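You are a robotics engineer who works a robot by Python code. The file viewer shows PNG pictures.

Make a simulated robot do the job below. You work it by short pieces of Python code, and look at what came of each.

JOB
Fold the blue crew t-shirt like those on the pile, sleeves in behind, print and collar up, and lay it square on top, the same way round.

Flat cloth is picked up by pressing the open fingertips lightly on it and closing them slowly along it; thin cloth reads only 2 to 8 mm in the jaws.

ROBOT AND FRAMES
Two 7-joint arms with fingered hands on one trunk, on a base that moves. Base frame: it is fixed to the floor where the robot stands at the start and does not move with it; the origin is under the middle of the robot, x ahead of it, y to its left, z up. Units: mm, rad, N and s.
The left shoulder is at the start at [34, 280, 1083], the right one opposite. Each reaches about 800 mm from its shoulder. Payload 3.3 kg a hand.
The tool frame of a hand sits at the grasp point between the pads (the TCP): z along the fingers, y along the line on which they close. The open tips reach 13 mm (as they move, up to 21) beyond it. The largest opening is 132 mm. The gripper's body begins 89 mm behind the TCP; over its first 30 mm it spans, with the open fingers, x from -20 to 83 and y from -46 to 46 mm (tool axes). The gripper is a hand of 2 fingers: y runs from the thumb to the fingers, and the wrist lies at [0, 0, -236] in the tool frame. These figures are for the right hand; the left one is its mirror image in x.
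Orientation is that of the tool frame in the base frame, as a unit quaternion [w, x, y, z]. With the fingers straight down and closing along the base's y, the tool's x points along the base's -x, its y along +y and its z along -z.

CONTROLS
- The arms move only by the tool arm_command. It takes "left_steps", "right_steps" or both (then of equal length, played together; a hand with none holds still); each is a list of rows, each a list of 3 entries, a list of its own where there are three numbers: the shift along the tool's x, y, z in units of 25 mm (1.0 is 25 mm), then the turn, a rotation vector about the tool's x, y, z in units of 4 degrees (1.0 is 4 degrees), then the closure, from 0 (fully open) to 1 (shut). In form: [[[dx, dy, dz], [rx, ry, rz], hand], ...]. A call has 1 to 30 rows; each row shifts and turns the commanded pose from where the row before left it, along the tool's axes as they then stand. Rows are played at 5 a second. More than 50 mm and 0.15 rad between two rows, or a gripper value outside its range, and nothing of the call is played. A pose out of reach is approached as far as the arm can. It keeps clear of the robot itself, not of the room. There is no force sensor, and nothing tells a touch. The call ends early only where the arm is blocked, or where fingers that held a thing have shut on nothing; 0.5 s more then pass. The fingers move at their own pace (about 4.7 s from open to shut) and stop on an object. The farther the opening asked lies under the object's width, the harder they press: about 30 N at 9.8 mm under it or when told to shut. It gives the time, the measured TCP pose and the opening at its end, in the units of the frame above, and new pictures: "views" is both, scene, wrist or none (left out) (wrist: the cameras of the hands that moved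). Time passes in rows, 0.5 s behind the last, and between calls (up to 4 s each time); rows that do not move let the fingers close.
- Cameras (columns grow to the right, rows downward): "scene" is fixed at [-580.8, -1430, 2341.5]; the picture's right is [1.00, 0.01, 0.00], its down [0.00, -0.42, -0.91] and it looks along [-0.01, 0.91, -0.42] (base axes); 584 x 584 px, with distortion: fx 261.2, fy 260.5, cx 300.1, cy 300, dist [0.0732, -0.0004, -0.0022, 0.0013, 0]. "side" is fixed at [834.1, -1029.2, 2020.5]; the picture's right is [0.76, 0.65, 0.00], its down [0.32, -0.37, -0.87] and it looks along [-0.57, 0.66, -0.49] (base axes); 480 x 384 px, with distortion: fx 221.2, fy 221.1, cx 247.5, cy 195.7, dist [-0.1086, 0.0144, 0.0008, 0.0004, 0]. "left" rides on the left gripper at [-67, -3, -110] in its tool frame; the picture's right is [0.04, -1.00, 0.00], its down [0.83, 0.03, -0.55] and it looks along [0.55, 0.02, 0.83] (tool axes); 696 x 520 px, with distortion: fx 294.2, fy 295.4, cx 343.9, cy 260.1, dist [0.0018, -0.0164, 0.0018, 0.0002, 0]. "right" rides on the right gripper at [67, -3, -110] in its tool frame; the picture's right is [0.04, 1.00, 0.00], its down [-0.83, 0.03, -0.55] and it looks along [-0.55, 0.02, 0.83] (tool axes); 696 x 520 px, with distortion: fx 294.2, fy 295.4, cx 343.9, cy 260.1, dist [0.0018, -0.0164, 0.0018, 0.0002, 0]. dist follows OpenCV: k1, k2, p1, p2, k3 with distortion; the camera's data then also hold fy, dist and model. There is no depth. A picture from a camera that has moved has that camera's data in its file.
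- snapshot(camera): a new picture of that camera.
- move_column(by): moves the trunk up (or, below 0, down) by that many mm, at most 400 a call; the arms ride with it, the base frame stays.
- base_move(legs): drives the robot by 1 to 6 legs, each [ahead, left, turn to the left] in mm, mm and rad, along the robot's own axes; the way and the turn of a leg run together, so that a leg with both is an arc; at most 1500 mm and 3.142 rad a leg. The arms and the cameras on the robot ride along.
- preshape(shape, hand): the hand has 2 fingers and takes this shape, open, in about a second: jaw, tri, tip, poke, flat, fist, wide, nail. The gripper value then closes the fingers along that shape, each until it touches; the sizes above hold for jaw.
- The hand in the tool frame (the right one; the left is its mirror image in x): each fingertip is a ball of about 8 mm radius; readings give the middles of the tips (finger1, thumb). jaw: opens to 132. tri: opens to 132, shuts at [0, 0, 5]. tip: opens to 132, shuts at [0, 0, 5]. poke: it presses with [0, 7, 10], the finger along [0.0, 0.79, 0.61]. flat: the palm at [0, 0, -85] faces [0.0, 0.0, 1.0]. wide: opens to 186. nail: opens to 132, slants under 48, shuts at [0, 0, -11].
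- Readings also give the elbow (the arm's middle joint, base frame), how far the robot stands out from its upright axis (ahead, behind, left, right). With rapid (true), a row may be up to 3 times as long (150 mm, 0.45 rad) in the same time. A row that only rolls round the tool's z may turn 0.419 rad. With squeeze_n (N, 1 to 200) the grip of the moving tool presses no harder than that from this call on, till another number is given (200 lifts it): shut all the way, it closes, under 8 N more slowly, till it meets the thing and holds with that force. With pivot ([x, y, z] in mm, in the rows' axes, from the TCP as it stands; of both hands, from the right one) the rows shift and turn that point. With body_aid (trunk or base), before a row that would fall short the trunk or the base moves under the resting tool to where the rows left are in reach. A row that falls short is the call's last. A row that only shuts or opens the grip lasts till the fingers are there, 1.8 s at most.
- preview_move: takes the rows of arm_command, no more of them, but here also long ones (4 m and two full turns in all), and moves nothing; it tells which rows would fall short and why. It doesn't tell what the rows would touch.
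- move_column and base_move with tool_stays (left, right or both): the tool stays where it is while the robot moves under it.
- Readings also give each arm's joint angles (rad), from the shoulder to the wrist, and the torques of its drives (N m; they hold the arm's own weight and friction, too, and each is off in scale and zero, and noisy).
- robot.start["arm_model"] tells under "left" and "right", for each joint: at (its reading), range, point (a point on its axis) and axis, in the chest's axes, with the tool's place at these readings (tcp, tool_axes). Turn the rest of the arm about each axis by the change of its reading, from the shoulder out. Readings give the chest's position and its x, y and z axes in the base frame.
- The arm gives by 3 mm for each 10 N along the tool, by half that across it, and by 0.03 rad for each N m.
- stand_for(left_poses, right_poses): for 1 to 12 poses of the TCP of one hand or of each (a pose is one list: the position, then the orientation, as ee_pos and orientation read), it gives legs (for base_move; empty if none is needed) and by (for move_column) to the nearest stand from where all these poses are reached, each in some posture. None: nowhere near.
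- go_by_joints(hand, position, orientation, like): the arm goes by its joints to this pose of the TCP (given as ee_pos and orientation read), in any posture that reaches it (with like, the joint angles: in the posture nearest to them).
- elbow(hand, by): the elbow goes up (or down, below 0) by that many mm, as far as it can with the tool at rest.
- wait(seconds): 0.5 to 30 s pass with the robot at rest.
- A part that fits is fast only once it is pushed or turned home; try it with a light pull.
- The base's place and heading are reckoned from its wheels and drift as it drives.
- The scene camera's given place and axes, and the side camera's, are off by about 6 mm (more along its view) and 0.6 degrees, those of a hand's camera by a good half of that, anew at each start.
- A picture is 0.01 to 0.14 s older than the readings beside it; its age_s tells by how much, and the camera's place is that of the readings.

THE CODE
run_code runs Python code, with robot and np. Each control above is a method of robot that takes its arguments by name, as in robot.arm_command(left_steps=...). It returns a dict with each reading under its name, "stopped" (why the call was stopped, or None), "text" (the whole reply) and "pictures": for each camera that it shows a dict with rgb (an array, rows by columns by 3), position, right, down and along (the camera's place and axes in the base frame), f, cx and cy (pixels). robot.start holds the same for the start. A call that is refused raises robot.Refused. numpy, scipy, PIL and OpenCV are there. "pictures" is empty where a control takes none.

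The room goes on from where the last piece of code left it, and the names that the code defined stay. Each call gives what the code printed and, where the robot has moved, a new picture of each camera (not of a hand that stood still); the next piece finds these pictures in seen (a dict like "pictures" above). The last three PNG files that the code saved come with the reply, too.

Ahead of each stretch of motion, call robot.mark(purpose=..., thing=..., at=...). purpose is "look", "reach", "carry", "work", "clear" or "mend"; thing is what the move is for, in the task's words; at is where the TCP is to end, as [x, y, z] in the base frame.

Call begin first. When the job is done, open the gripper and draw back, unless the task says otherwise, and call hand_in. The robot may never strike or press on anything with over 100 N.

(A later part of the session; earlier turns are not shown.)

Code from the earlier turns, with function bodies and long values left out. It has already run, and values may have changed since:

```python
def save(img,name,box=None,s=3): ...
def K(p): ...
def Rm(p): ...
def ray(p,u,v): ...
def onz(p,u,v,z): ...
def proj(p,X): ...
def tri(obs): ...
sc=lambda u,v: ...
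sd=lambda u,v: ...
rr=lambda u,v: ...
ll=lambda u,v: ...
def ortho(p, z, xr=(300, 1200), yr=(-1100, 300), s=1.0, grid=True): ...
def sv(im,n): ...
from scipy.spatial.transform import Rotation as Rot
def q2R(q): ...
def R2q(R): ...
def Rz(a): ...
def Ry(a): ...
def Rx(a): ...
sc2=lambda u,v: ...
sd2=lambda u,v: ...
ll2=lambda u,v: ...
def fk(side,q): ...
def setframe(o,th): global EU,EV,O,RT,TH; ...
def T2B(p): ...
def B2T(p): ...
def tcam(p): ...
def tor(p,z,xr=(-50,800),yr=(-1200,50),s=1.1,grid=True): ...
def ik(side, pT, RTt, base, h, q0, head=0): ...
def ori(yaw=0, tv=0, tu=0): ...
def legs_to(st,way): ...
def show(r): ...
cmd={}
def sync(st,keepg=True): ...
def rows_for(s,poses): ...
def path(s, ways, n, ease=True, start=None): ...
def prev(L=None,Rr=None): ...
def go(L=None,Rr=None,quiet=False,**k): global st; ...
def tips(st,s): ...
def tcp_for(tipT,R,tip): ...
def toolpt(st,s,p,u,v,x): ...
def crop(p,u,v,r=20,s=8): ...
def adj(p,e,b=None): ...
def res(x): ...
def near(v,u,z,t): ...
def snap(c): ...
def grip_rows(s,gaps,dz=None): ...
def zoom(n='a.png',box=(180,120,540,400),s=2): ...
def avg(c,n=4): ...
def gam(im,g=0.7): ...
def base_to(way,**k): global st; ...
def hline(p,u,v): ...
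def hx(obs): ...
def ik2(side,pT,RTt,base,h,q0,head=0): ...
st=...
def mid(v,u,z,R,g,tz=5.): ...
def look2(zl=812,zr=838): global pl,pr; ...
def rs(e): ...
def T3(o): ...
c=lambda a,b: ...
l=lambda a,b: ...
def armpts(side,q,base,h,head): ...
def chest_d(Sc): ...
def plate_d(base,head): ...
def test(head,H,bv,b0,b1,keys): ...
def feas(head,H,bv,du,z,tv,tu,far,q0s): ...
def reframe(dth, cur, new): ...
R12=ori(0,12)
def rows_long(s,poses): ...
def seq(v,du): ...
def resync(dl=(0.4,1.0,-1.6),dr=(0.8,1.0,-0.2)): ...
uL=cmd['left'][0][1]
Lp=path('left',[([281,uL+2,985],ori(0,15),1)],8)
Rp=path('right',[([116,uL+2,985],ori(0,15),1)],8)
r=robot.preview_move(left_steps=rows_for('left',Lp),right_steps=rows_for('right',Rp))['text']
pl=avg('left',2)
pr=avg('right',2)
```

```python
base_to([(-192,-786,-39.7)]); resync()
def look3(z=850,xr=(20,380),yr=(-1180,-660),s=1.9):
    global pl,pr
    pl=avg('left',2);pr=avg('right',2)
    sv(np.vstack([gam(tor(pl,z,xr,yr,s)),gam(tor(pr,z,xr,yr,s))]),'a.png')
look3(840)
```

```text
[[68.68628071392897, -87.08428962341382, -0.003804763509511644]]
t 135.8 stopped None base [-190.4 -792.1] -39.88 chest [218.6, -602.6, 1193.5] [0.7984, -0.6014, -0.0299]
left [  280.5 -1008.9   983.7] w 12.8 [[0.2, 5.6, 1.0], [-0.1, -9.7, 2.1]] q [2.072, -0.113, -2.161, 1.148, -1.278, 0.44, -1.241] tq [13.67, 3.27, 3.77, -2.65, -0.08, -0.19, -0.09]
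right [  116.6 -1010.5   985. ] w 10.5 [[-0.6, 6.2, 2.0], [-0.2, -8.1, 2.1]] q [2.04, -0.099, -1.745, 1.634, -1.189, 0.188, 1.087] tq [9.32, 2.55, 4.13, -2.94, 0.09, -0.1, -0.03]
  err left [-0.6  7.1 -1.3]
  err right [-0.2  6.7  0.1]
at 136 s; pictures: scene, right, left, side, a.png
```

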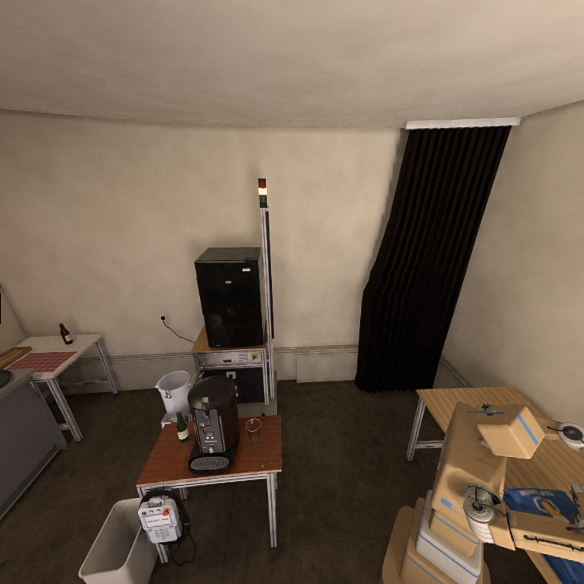

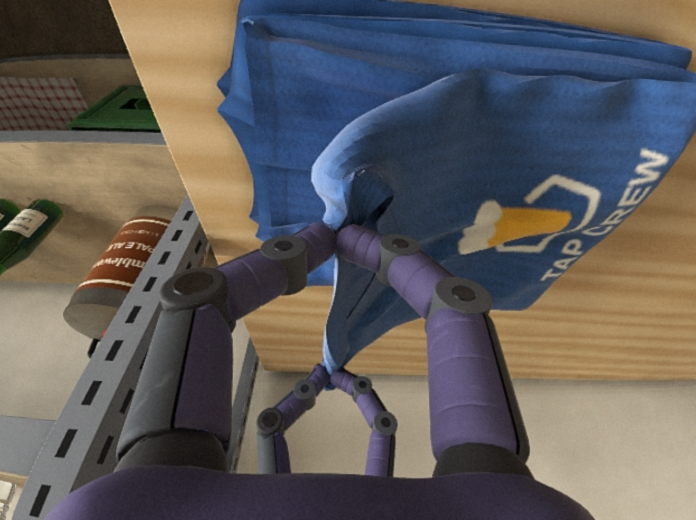

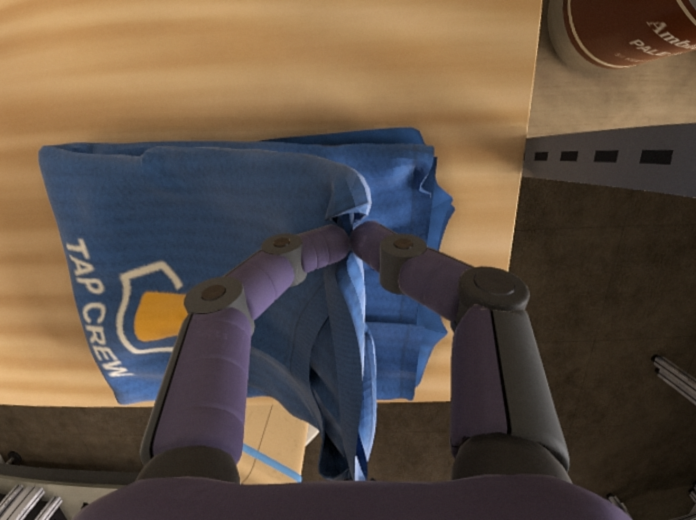

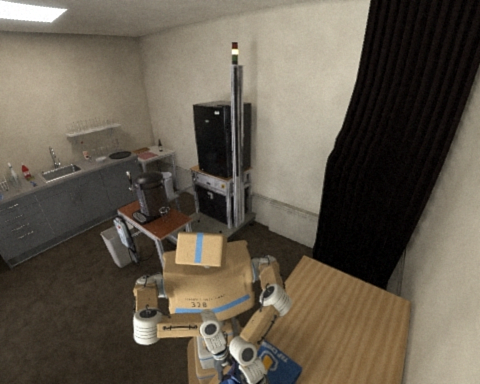

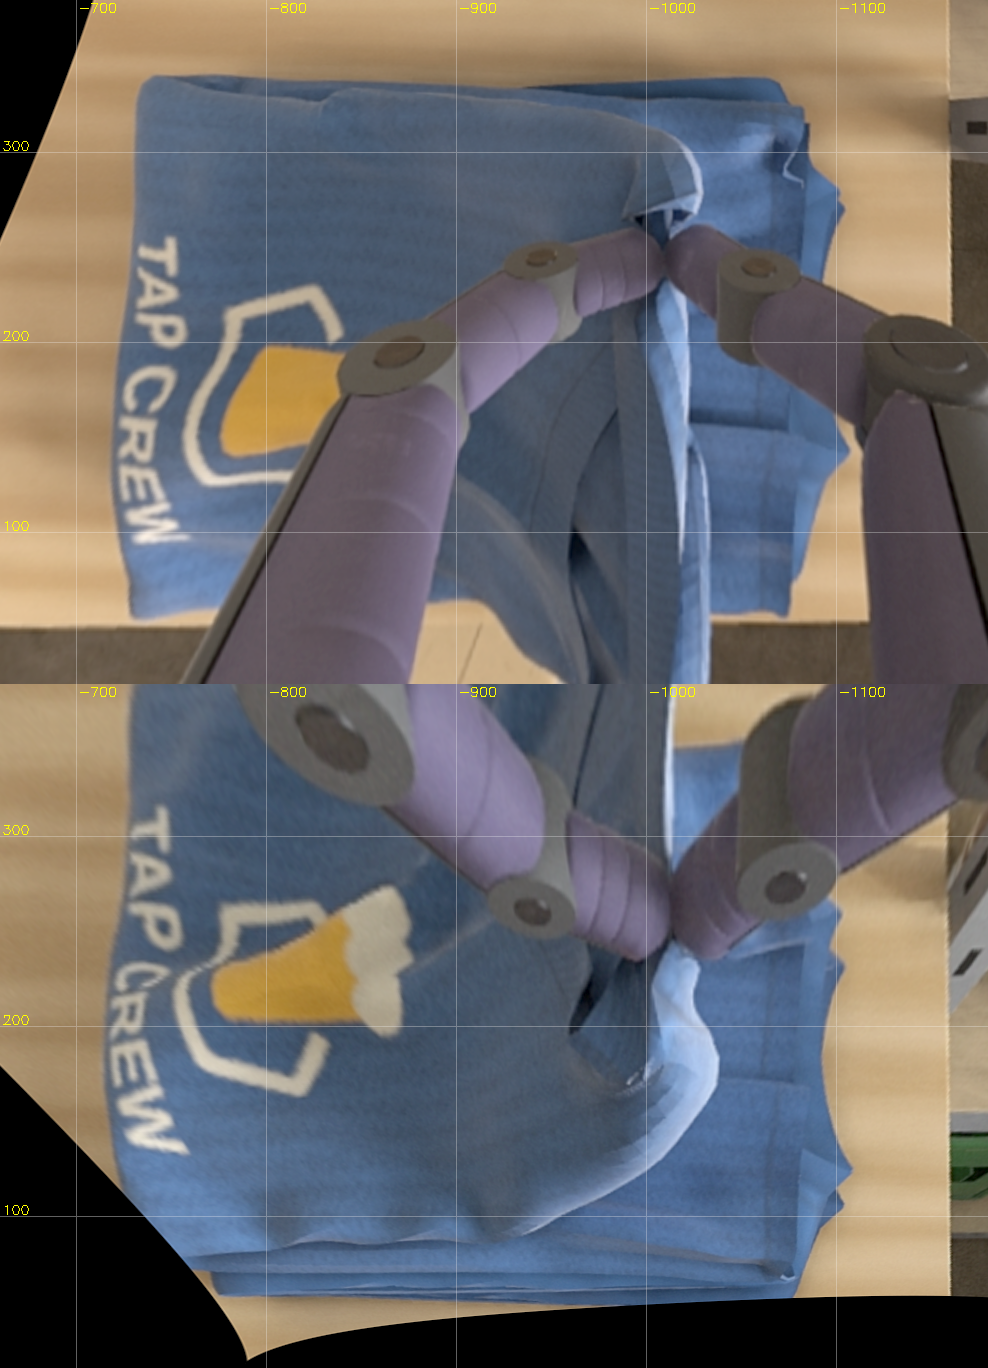

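```python
save(gam(pl['rgb']),'a.png',(20,110,300,420),4); save(gam(pr['rgb']),'b.png',(416,20,696,330),4)
ps=avg('side',4);pc=avg('scene',4)
save(np.hstack([gam(ps['rgb'])[324:384,240:320],gam(pc['rgb'])[470:530,490:570]]),'c.png',None,9)
```

```text
at 136 s; pictures: a.png, b.png, c.png
```

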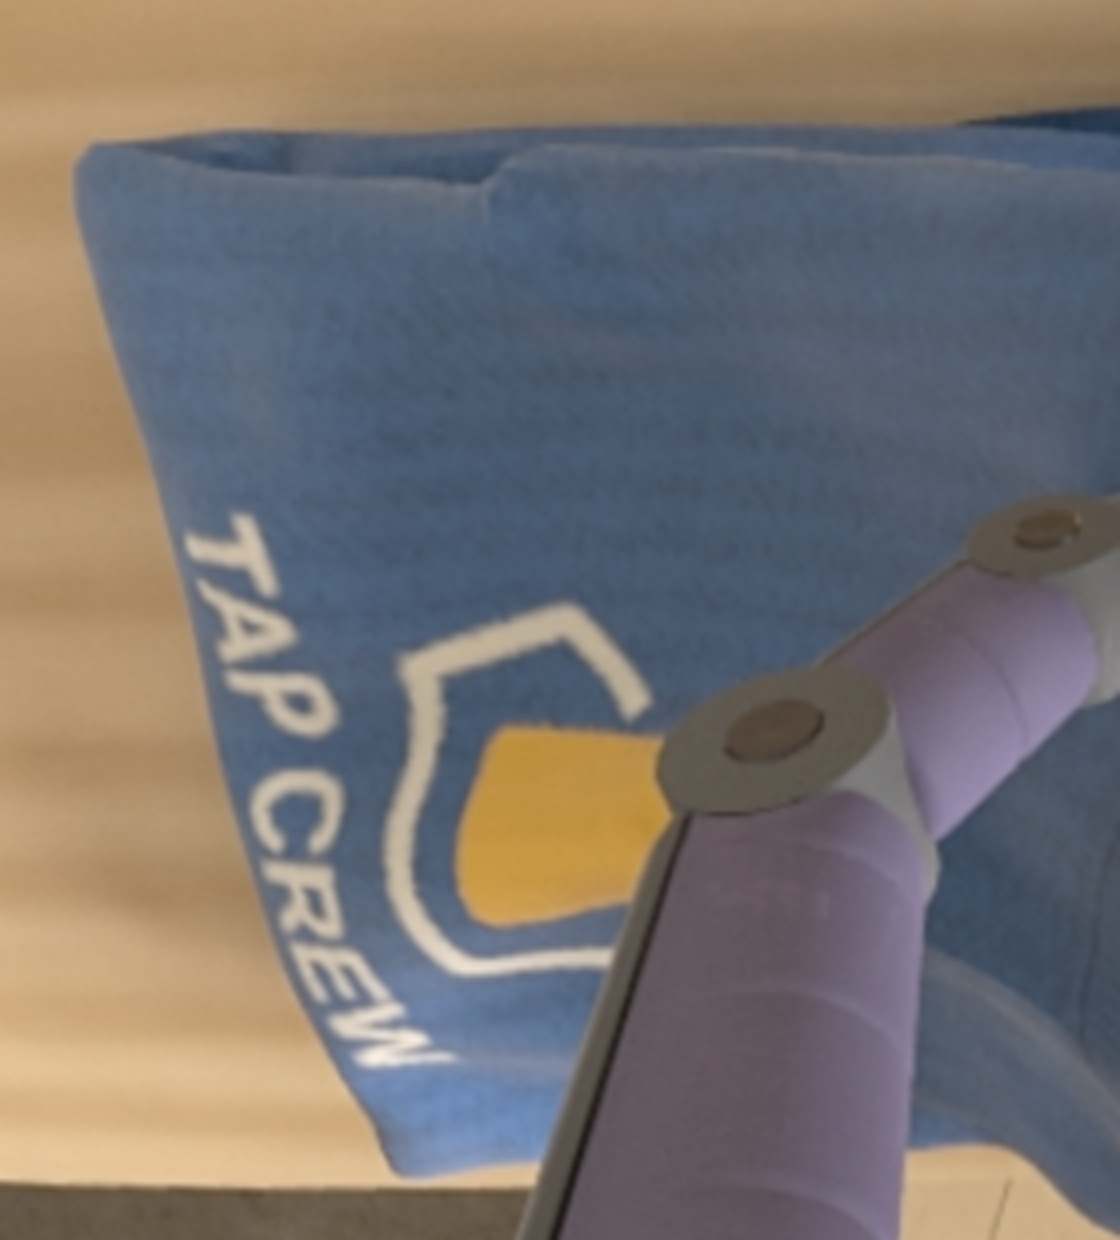

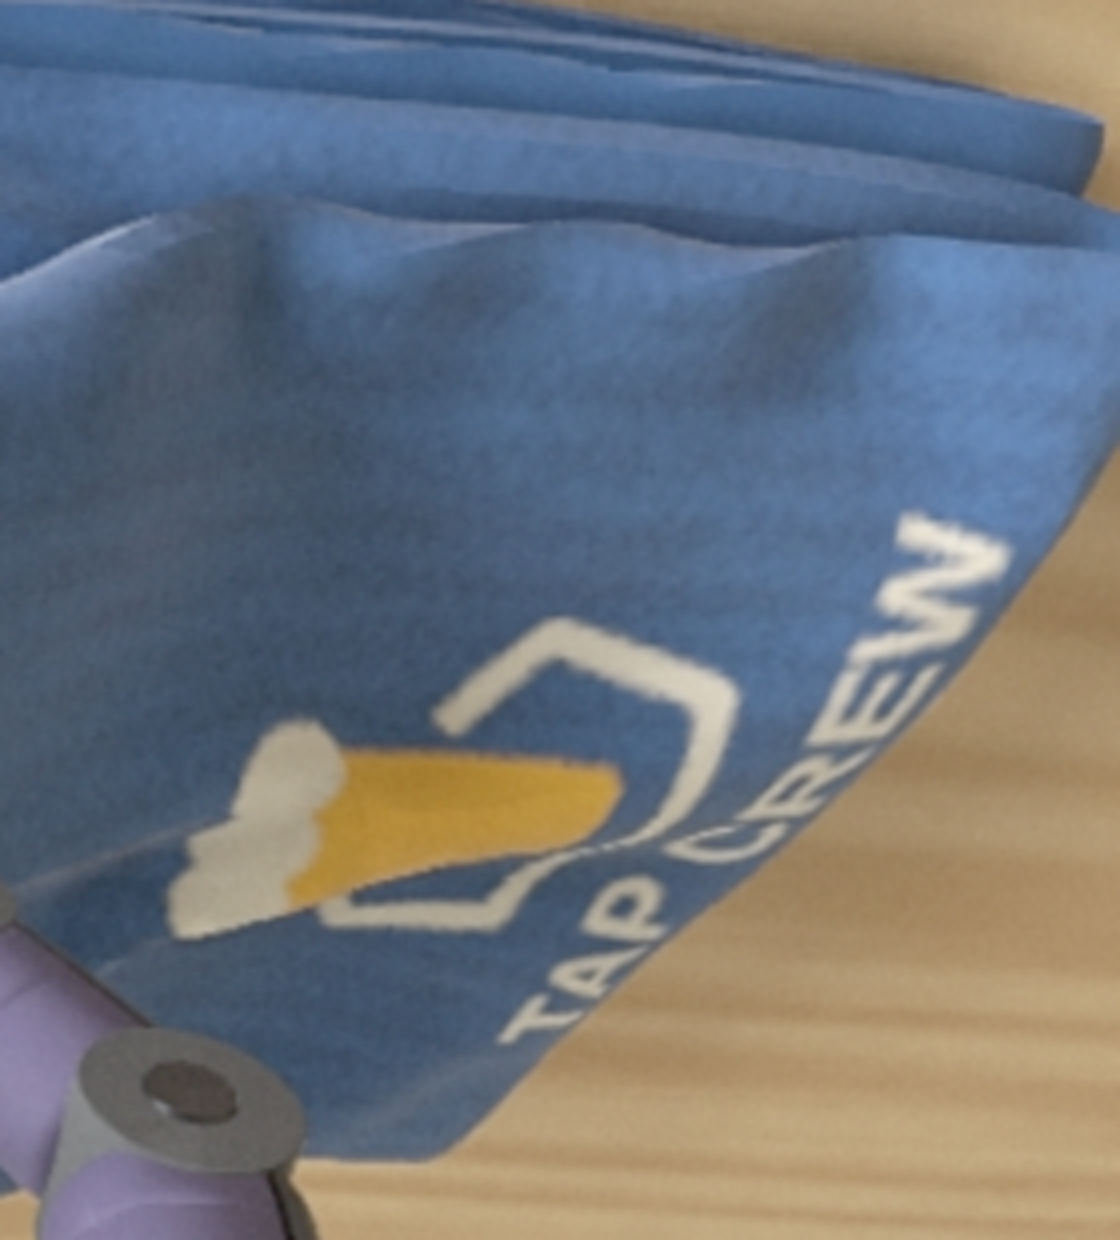

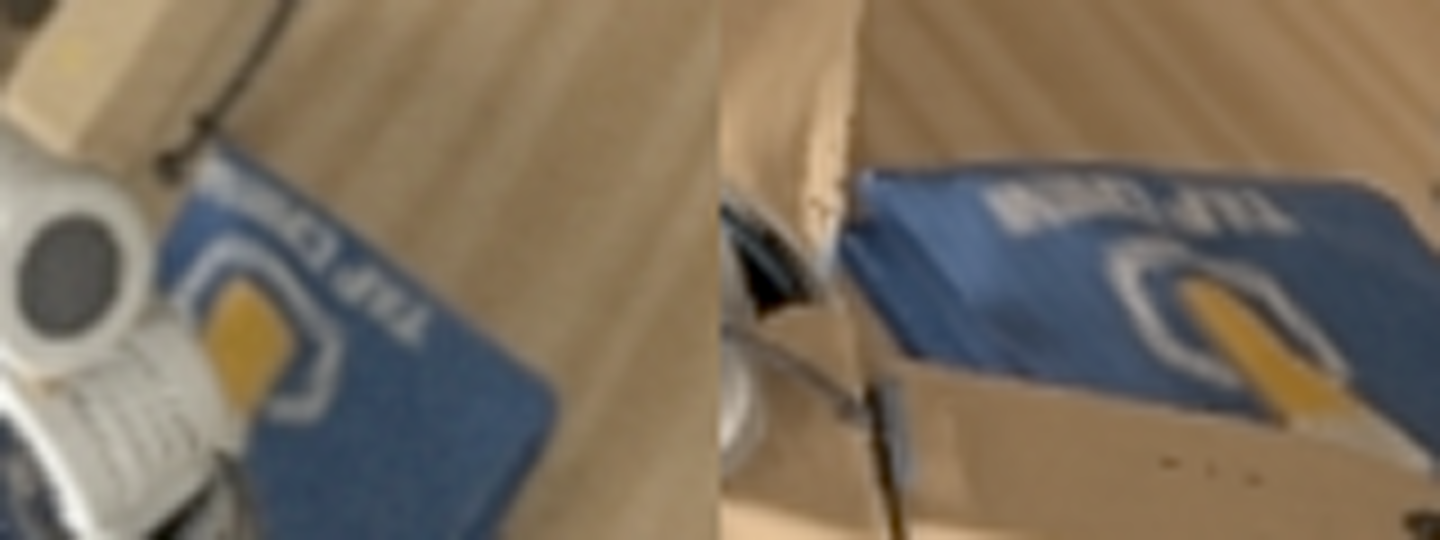

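```python
a=lambda x,y:(pl,20+(x+.5)/4-.5,110+(y+.5)/4-.5); b=lambda x,y:(pr,416+(x+.5)/4-.5,20+(y+.5)/4-.5)
print('T top',T3([a(243,513),b(500,1043)]))
print('W top',T3([a(452,1058),b(905,513)]))
print('shield far shoulder',T3([a(568,601),b(500,931)]))
print('far fold corner',T3([a(82,160),b(448,1155)]))
print('pile near-left corner',[B2T(onz(*b(1100,125),z)).round() for z in (812,820,830)])
print('hem far corner',T3([(pl,435,147),(pr,258,240)]),'flap1 corner',T3([(pl,434,322),(pr,256,169)]),'hem near',T3([(pl,413,399),(pr,243,20)]))
print('pile collar near',T3([(pl,446,334),(pr,217,84)]))
print('table end',[B2T(onz(pl,u,v,800)).round() for u,v in [(541,20),(510,260),(495,400)]],'edge',[B2T(onz(pl,u,v,800)).round() for u,v in [(20,406),(430,402)]])
```

```text
T top (array([ 265., -792.,  881.]), [[1.1, -0.2], [0.7, 0.3]])
W top (array([ 120., -787.,  868.]), [[1.5, -0.7], [2.0, 0.6]])
shield far shoulder (array([ 232., -823.,  864.]), [[-20.0, 7.3], [-18.1, -5.9]])
far fold corner (array([ 335., -767.,  870.]), [[-2.0, 0.2], [-0.9, -0.6]])
pile near-left corner [array([  63., -747.,  812.]), array([  62., -755.,  820.]), array([  60., -765.,  830.])]
hem far corner (array([  323., -1111.,   782.]), [[11.2, 0.7], [8.2, -0.5]]) flap1 corner (array([  165., -1085.,   856.]), [[-3.2, -0.4], [-3.6, 0.4]]) hem near (array([   66., -1074.,   850.]), [[0.6, 0.2], [1.2, 0.0]])
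pile collar near (array([  118., -1118.,   805.]), [[-0.6, -0.1], [-0.8, 0.0]])
table end [array([  426., -1182.,   800.]), array([  206., -1183.,   800.]), array([   14., -1191.,   800.])] edge [array([   8., -531.,  800.]), array([   12., -1107.,   800.])]
at 136 s; pictures: none, as the robot has not moved
```

```python
show(st)
for s in ('left','right'):
    print(s, B2T(cmd[s][0]), cmd[s][2])
```

```text
t 135.8 stopped None base [-190.4 -792.1] -39.88 chest [218.6, -602.6, 1193.5] [0.7984, -0.6014, -0.0299]
left [  280.5 -1008.9   983.7] w 12.8 [[0.2, 5.6, 1.0], [-0.1, -9.7, 2.1]] q [2.072, -0.113, -2.161, 1.148, -1.278, 0.44, -1.241] tq [13.67, 3.27, 3.77, -2.65, -0.08, -0.19, -0.09]
right [  116.6 -1010.5   985. ] w 10.5 [[-0.6, 6.2, 2.0], [-0.2, -8.1, 2.1]] q [2.04, -0.099, -1.745, 1.634, -1.189, 0.188, 1.087] tq [9.32, 2.55, 4.13, -2.94, 0.09, -0.1, -0.03]
left [ -141.69284768 -1205.74184196   985.3       ] 1.0
right [ -305.95169357 -1199.1003185    985.2       ] 1.0
at 136 s; pictures: none, as the robot has not moved
```

```python
print(cmd['left'][0], cmd['right'][0])
ps=avg('scene',4); pd=avg('side',4)
save(gam(pd['rgb']),'b.png',None,2)
pl=avg('left',2);pr=avg('right',2)
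sv(np.vstack([gam(pl['rgb']),gam(pr['rgb'])]),'a.png')
save(gam(ps['rgb']),'c.png',None,2)
```

```text
[  280.14711303 -1009.8682312    985.3       ] [  115.76175414 -1011.45947936   985.2       ]
at 136 s; pictures: b.png, a.png, c.png
```

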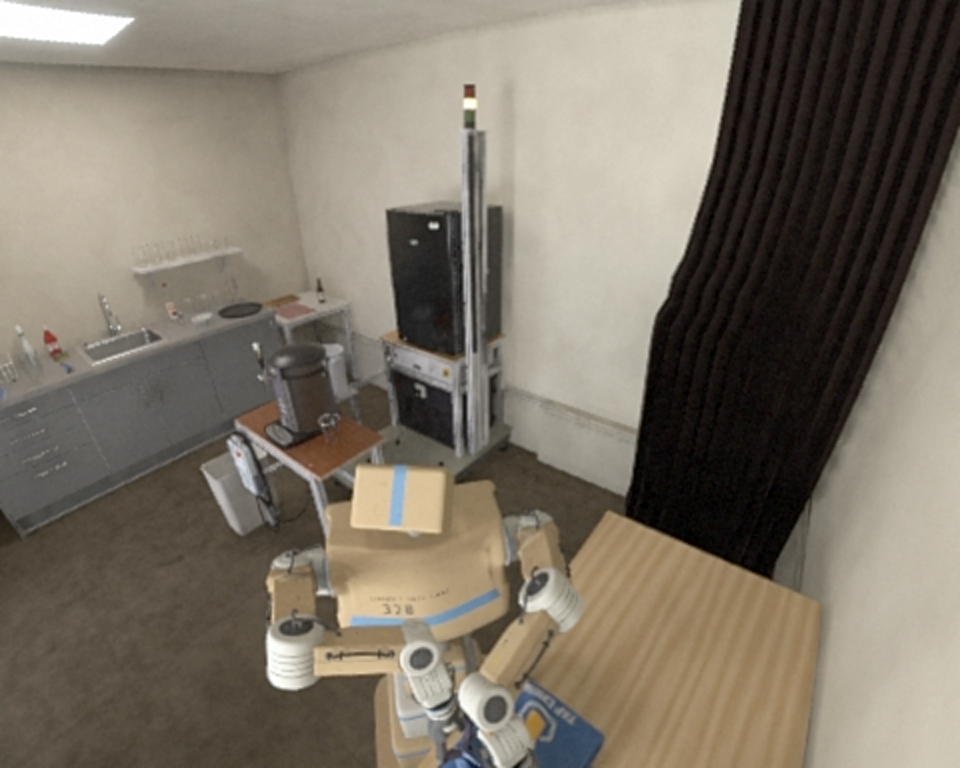

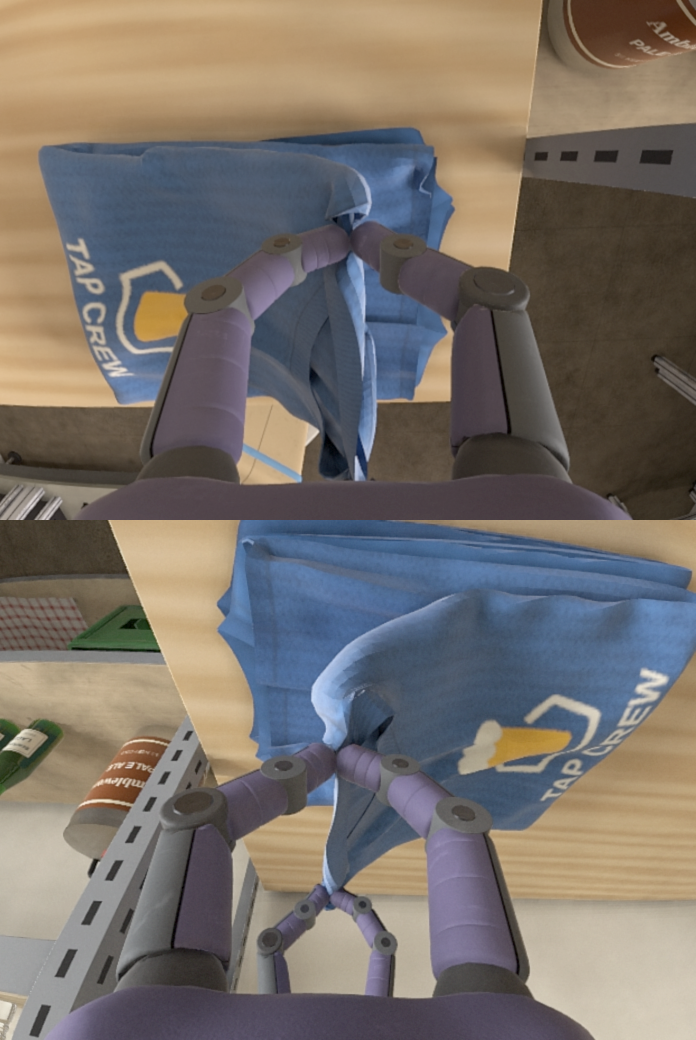

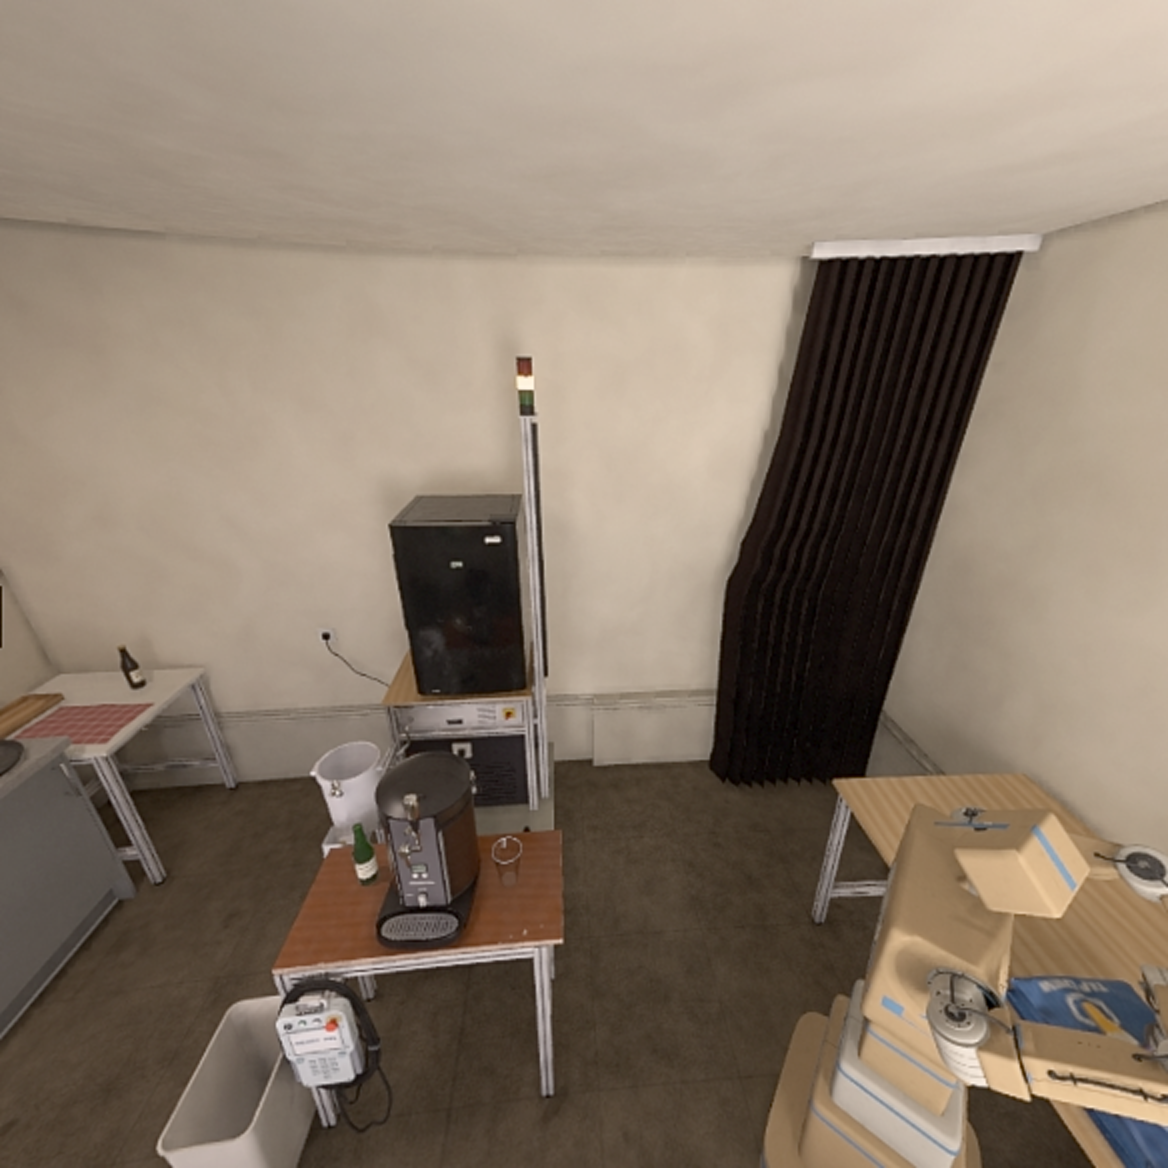

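```python
R15=ori(0,15)
print(Rot.from_matrix(cmd['left'][1].T@R15).magnitude(),Rot.from_matrix(cmd['right'][1].T@R15).magnitude())
Lp=path('left',[((280.2,-1031,938),R15,1.0),((280.2,-1044,887),R15,1.0)],9)
Rp=path('right',[((115.8,-1032,938),R15,1.0),((115.8,-1045,887),R15,1.0)],9)
print(robot.preview_move(left_steps=rows_for('left',Lp),right_steps=rows_for('right',Rp))['text'])
# the later sweep outwards
for tu,uu in ((0,-1060),(0,-1075),(-8,-1085),(-12,-1095),(-15,-1105)):
    Rn=ori(0,15,tu)
    L2=path('left',[((280.2,uu,880),Rn,0.8)],5,start=Lp[-1]);R2=path('right',[((115.8,uu,880),Rn,0.8)],5,start=Rp[-1])
    print(tu,uu,robot.preview_move(left_steps=rows_for('left',Lp+L2),right_steps=rows_for('right',Rp+R2))['text'][:260])
zl=pl['rgb'][120:500,250:470]; zr=pr['rgb'][60:440,230:450]
save(gam(np.hstack([zl,zr])),'a.png',None,3)
```

```text
0.0056388186525889285 0.00645363426953673
every row is in reach
left fingertips at the last pose, as now bent (base frame): [[694.0, -821.0, 885.0], [695.0, -837.0, 884.0]]
right fingertips at the last pose, as now bent (base frame): [[531.0, -830.0, 885.0], [531.0, -845.0, 885.0]]
0 -1060 left hand would fall short: row 12, 13 (row 12: the arm would meet the robot's body; short by 4.0 mm and 0.0 rad; another posture of the arm reaches the last pose; with body_aid the robot looks for a place from which the rows are in reach)
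left fingertips at t
0 -1075 left hand would fall short: row 11, 12, 13, 14 (row 11: the arm would meet the robot's body; short by 7.0 mm and 0.0 rad; no clear posture reaches the last pose from here; it does with the base 0.0 mm ahead and -100.0 to the left; it does with the tool turned 
-8 -1085 every row is in reach
left fingertips at the last pose, as now bent (base frame): [[696.0, -862.0, 877.0], [697.0, -878.0, 878.0]]
right fingertips at the last pose, as now bent (base frame): [[533.0, -870.0, 877.0], [533.0, -885.0, 879.0]]
-12 -1095 every row is in reach
left fingertips at the last pose, as now bent (base frame): [[697.0, -872.0, 877.0], [697.0, -888.0, 879.0]]
right fingertips at the last pose, as now bent (base frame): [[533.0, -880.0, 877.0], [533.0, -895.0, 880.0]]
-15 -1105 every row is in reach
left fingertips at the last pose, as now bent (base frame): [[697.0, -882.0, 876.0], [697.0, -898.0, 879.0]]
right fingertips at the last pose, as now bent (base frame): [[534.0, -890.0, 877.0], [534.0, -905.0, 880.0]]
at 136 s; pictures: scene, side, a.png
```

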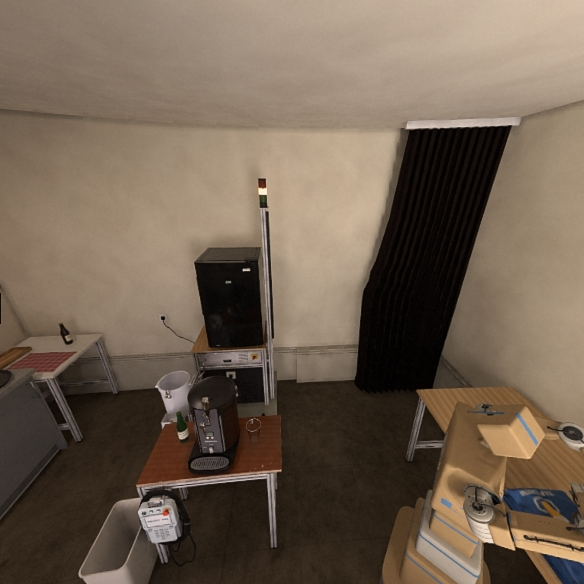

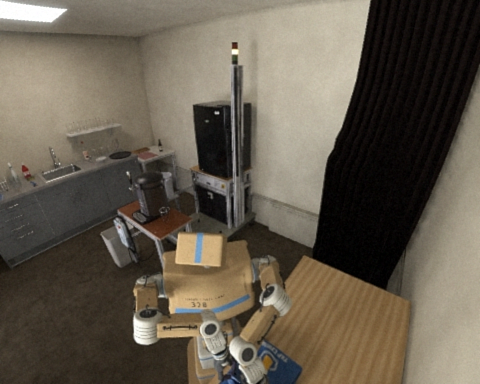

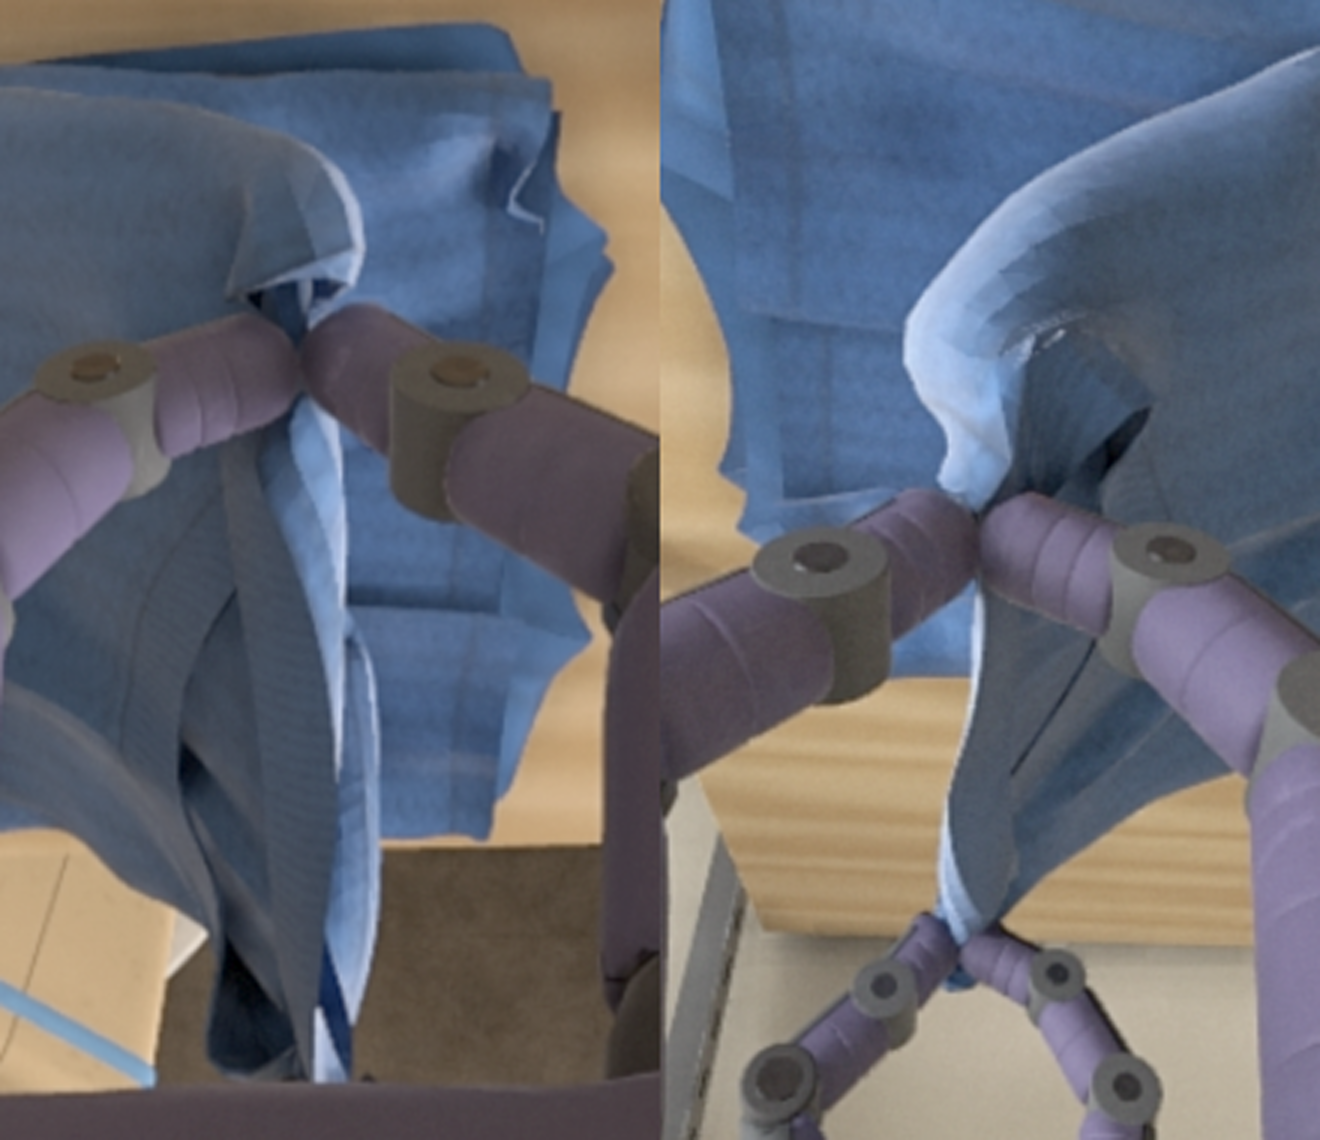

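```python
robot.mark(purpose="work",thing="blue crew t-shirt: lay the collar half down on the pile",at=T2B(np.array([280.2,-1044,887])).tolist())
go(Lp,Rp,views='wrist')
look3(868)
sv(np.vstack([gam(pl['rgb']),gam(pr['rgb'])]),'b.png')
```

```text
t 137.9 stopped None base [-190.4 -791.9] -39.88 chest [218.6, -603.3, 1192.1] [0.7984, -0.6013, -0.0307]
left [  280.3 -1043.8   885. ] w 12.8 [[0.2, 5.6, 1.0], [-0.1, -9.7, 2.1]] q [1.792, -0.269, -2.262, 0.829, -1.187, 0.368, -1.306] tq [14.22, 2.25, 3.18, -2.25, 0.02, -0.2, -0.02]
right [  117.  -1044.9   886.6] w 10.5 [[-0.6, 6.2, 2.0], [-0.2, -8.1, 2.1]] q [1.819, -0.054, -1.904, 1.609, -1.072, -0.014, 0.984] tq [9.56, 0.6, 4.25, -1.45, 0.18, -0.11, -0.02]
  err left [ 0.1  0.2 -2. ] [-0.12 -0.28 -0.23]
  err right [ 1.2  0.1 -0.4] [-0.12  0.06 -0.23]
at 138 s; pictures: scene, right, left, side, a.png, b.png
```

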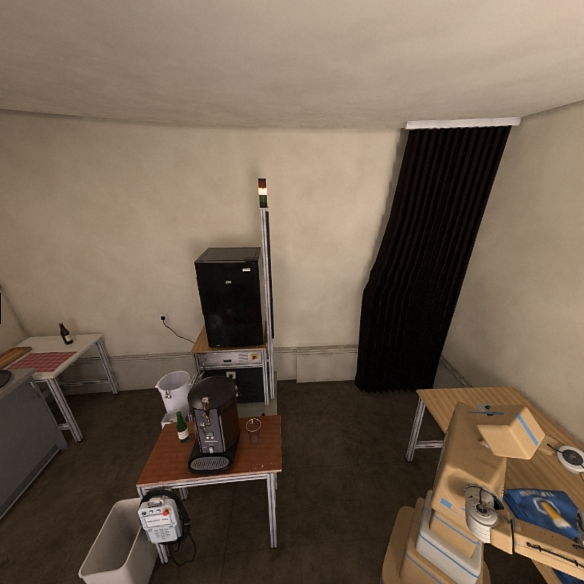

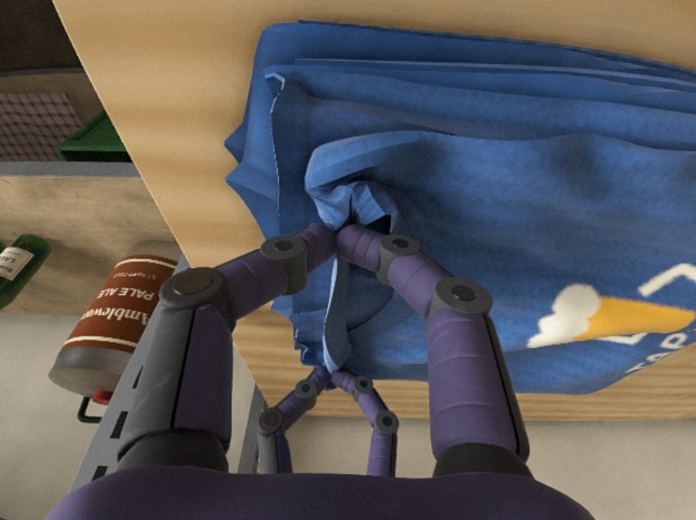

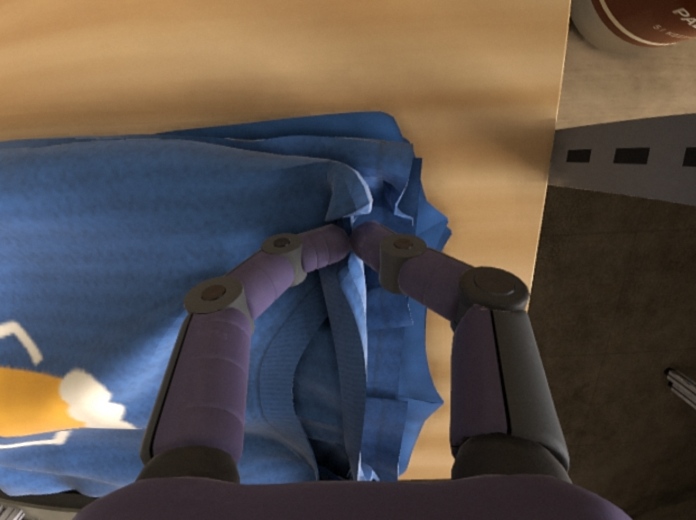

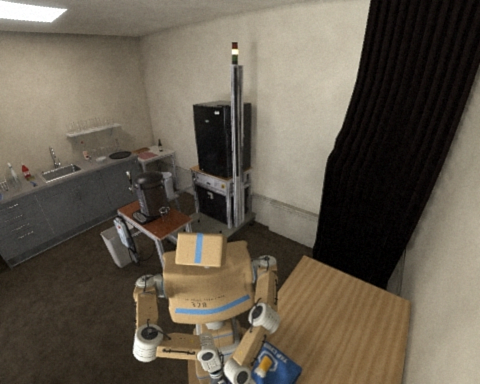

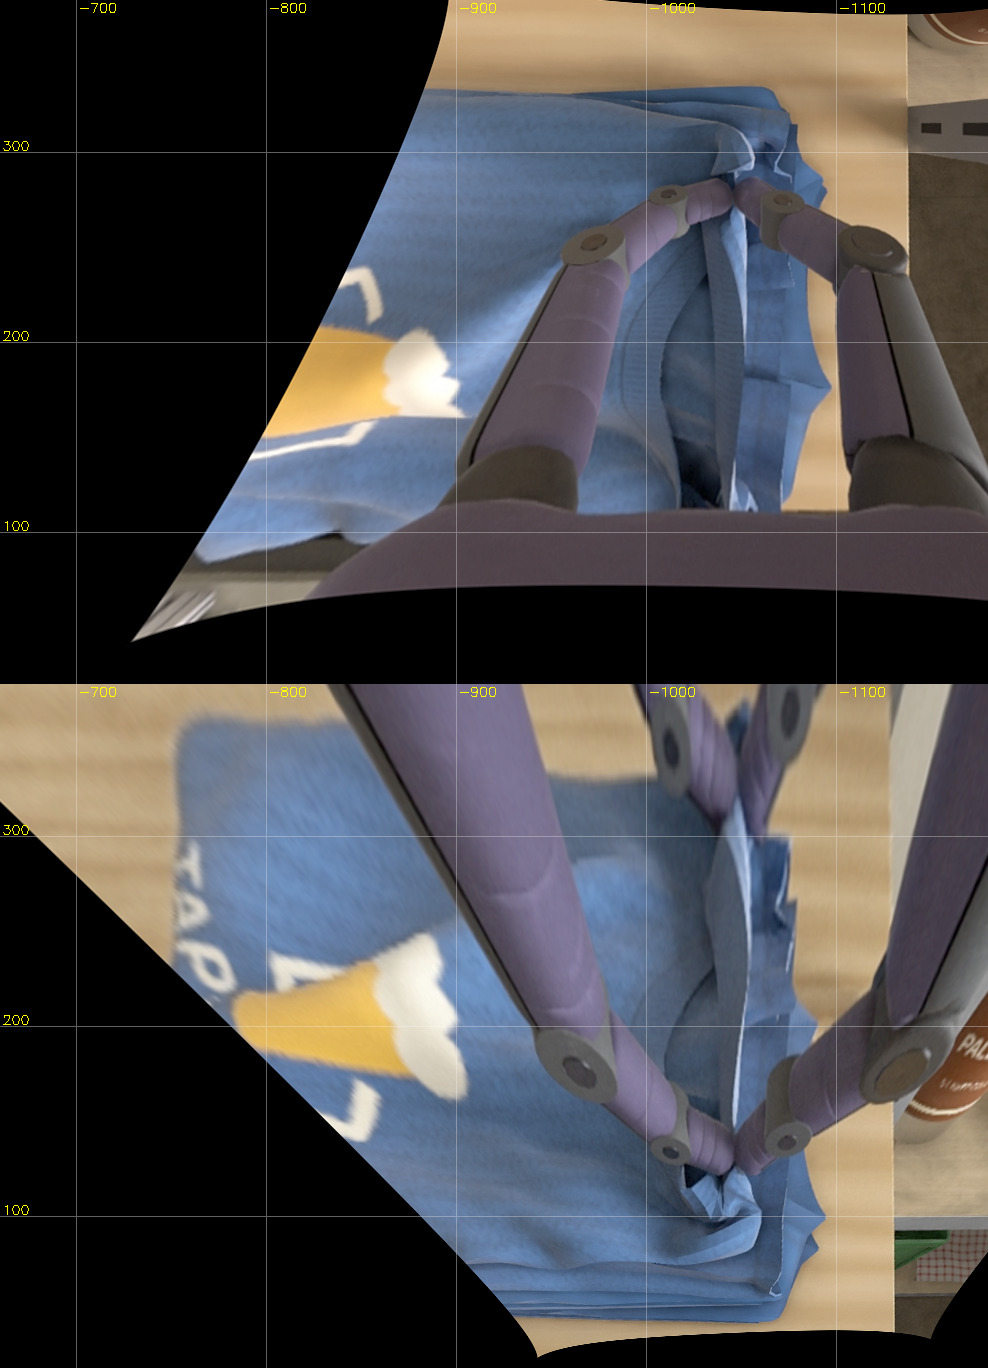

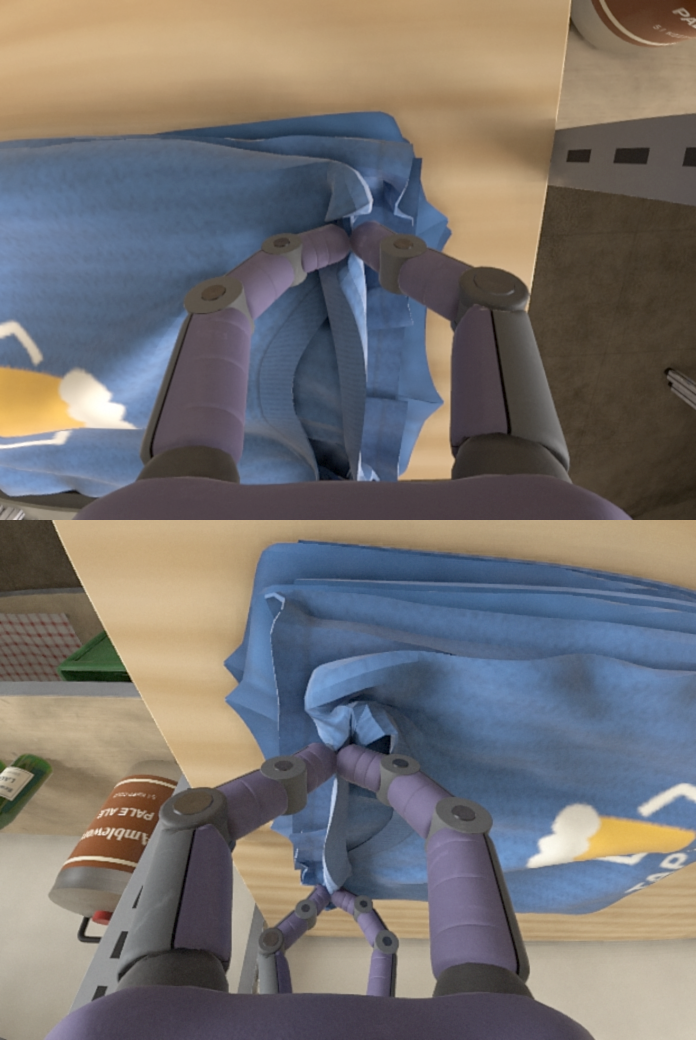

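```python
ps=avg('scene',6); pd=avg('side',6)
save(gam(pd['rgb']),'a.png',(225,325,325,384),10)
save(gam(ps['rgb']),'b.png',(490,470,584,584),9)
save(gam(pr['rgb']),'c.png',(440,0,696,440),3)
```

```text
at 138 s; pictures: a.png, b.png, c.png
```

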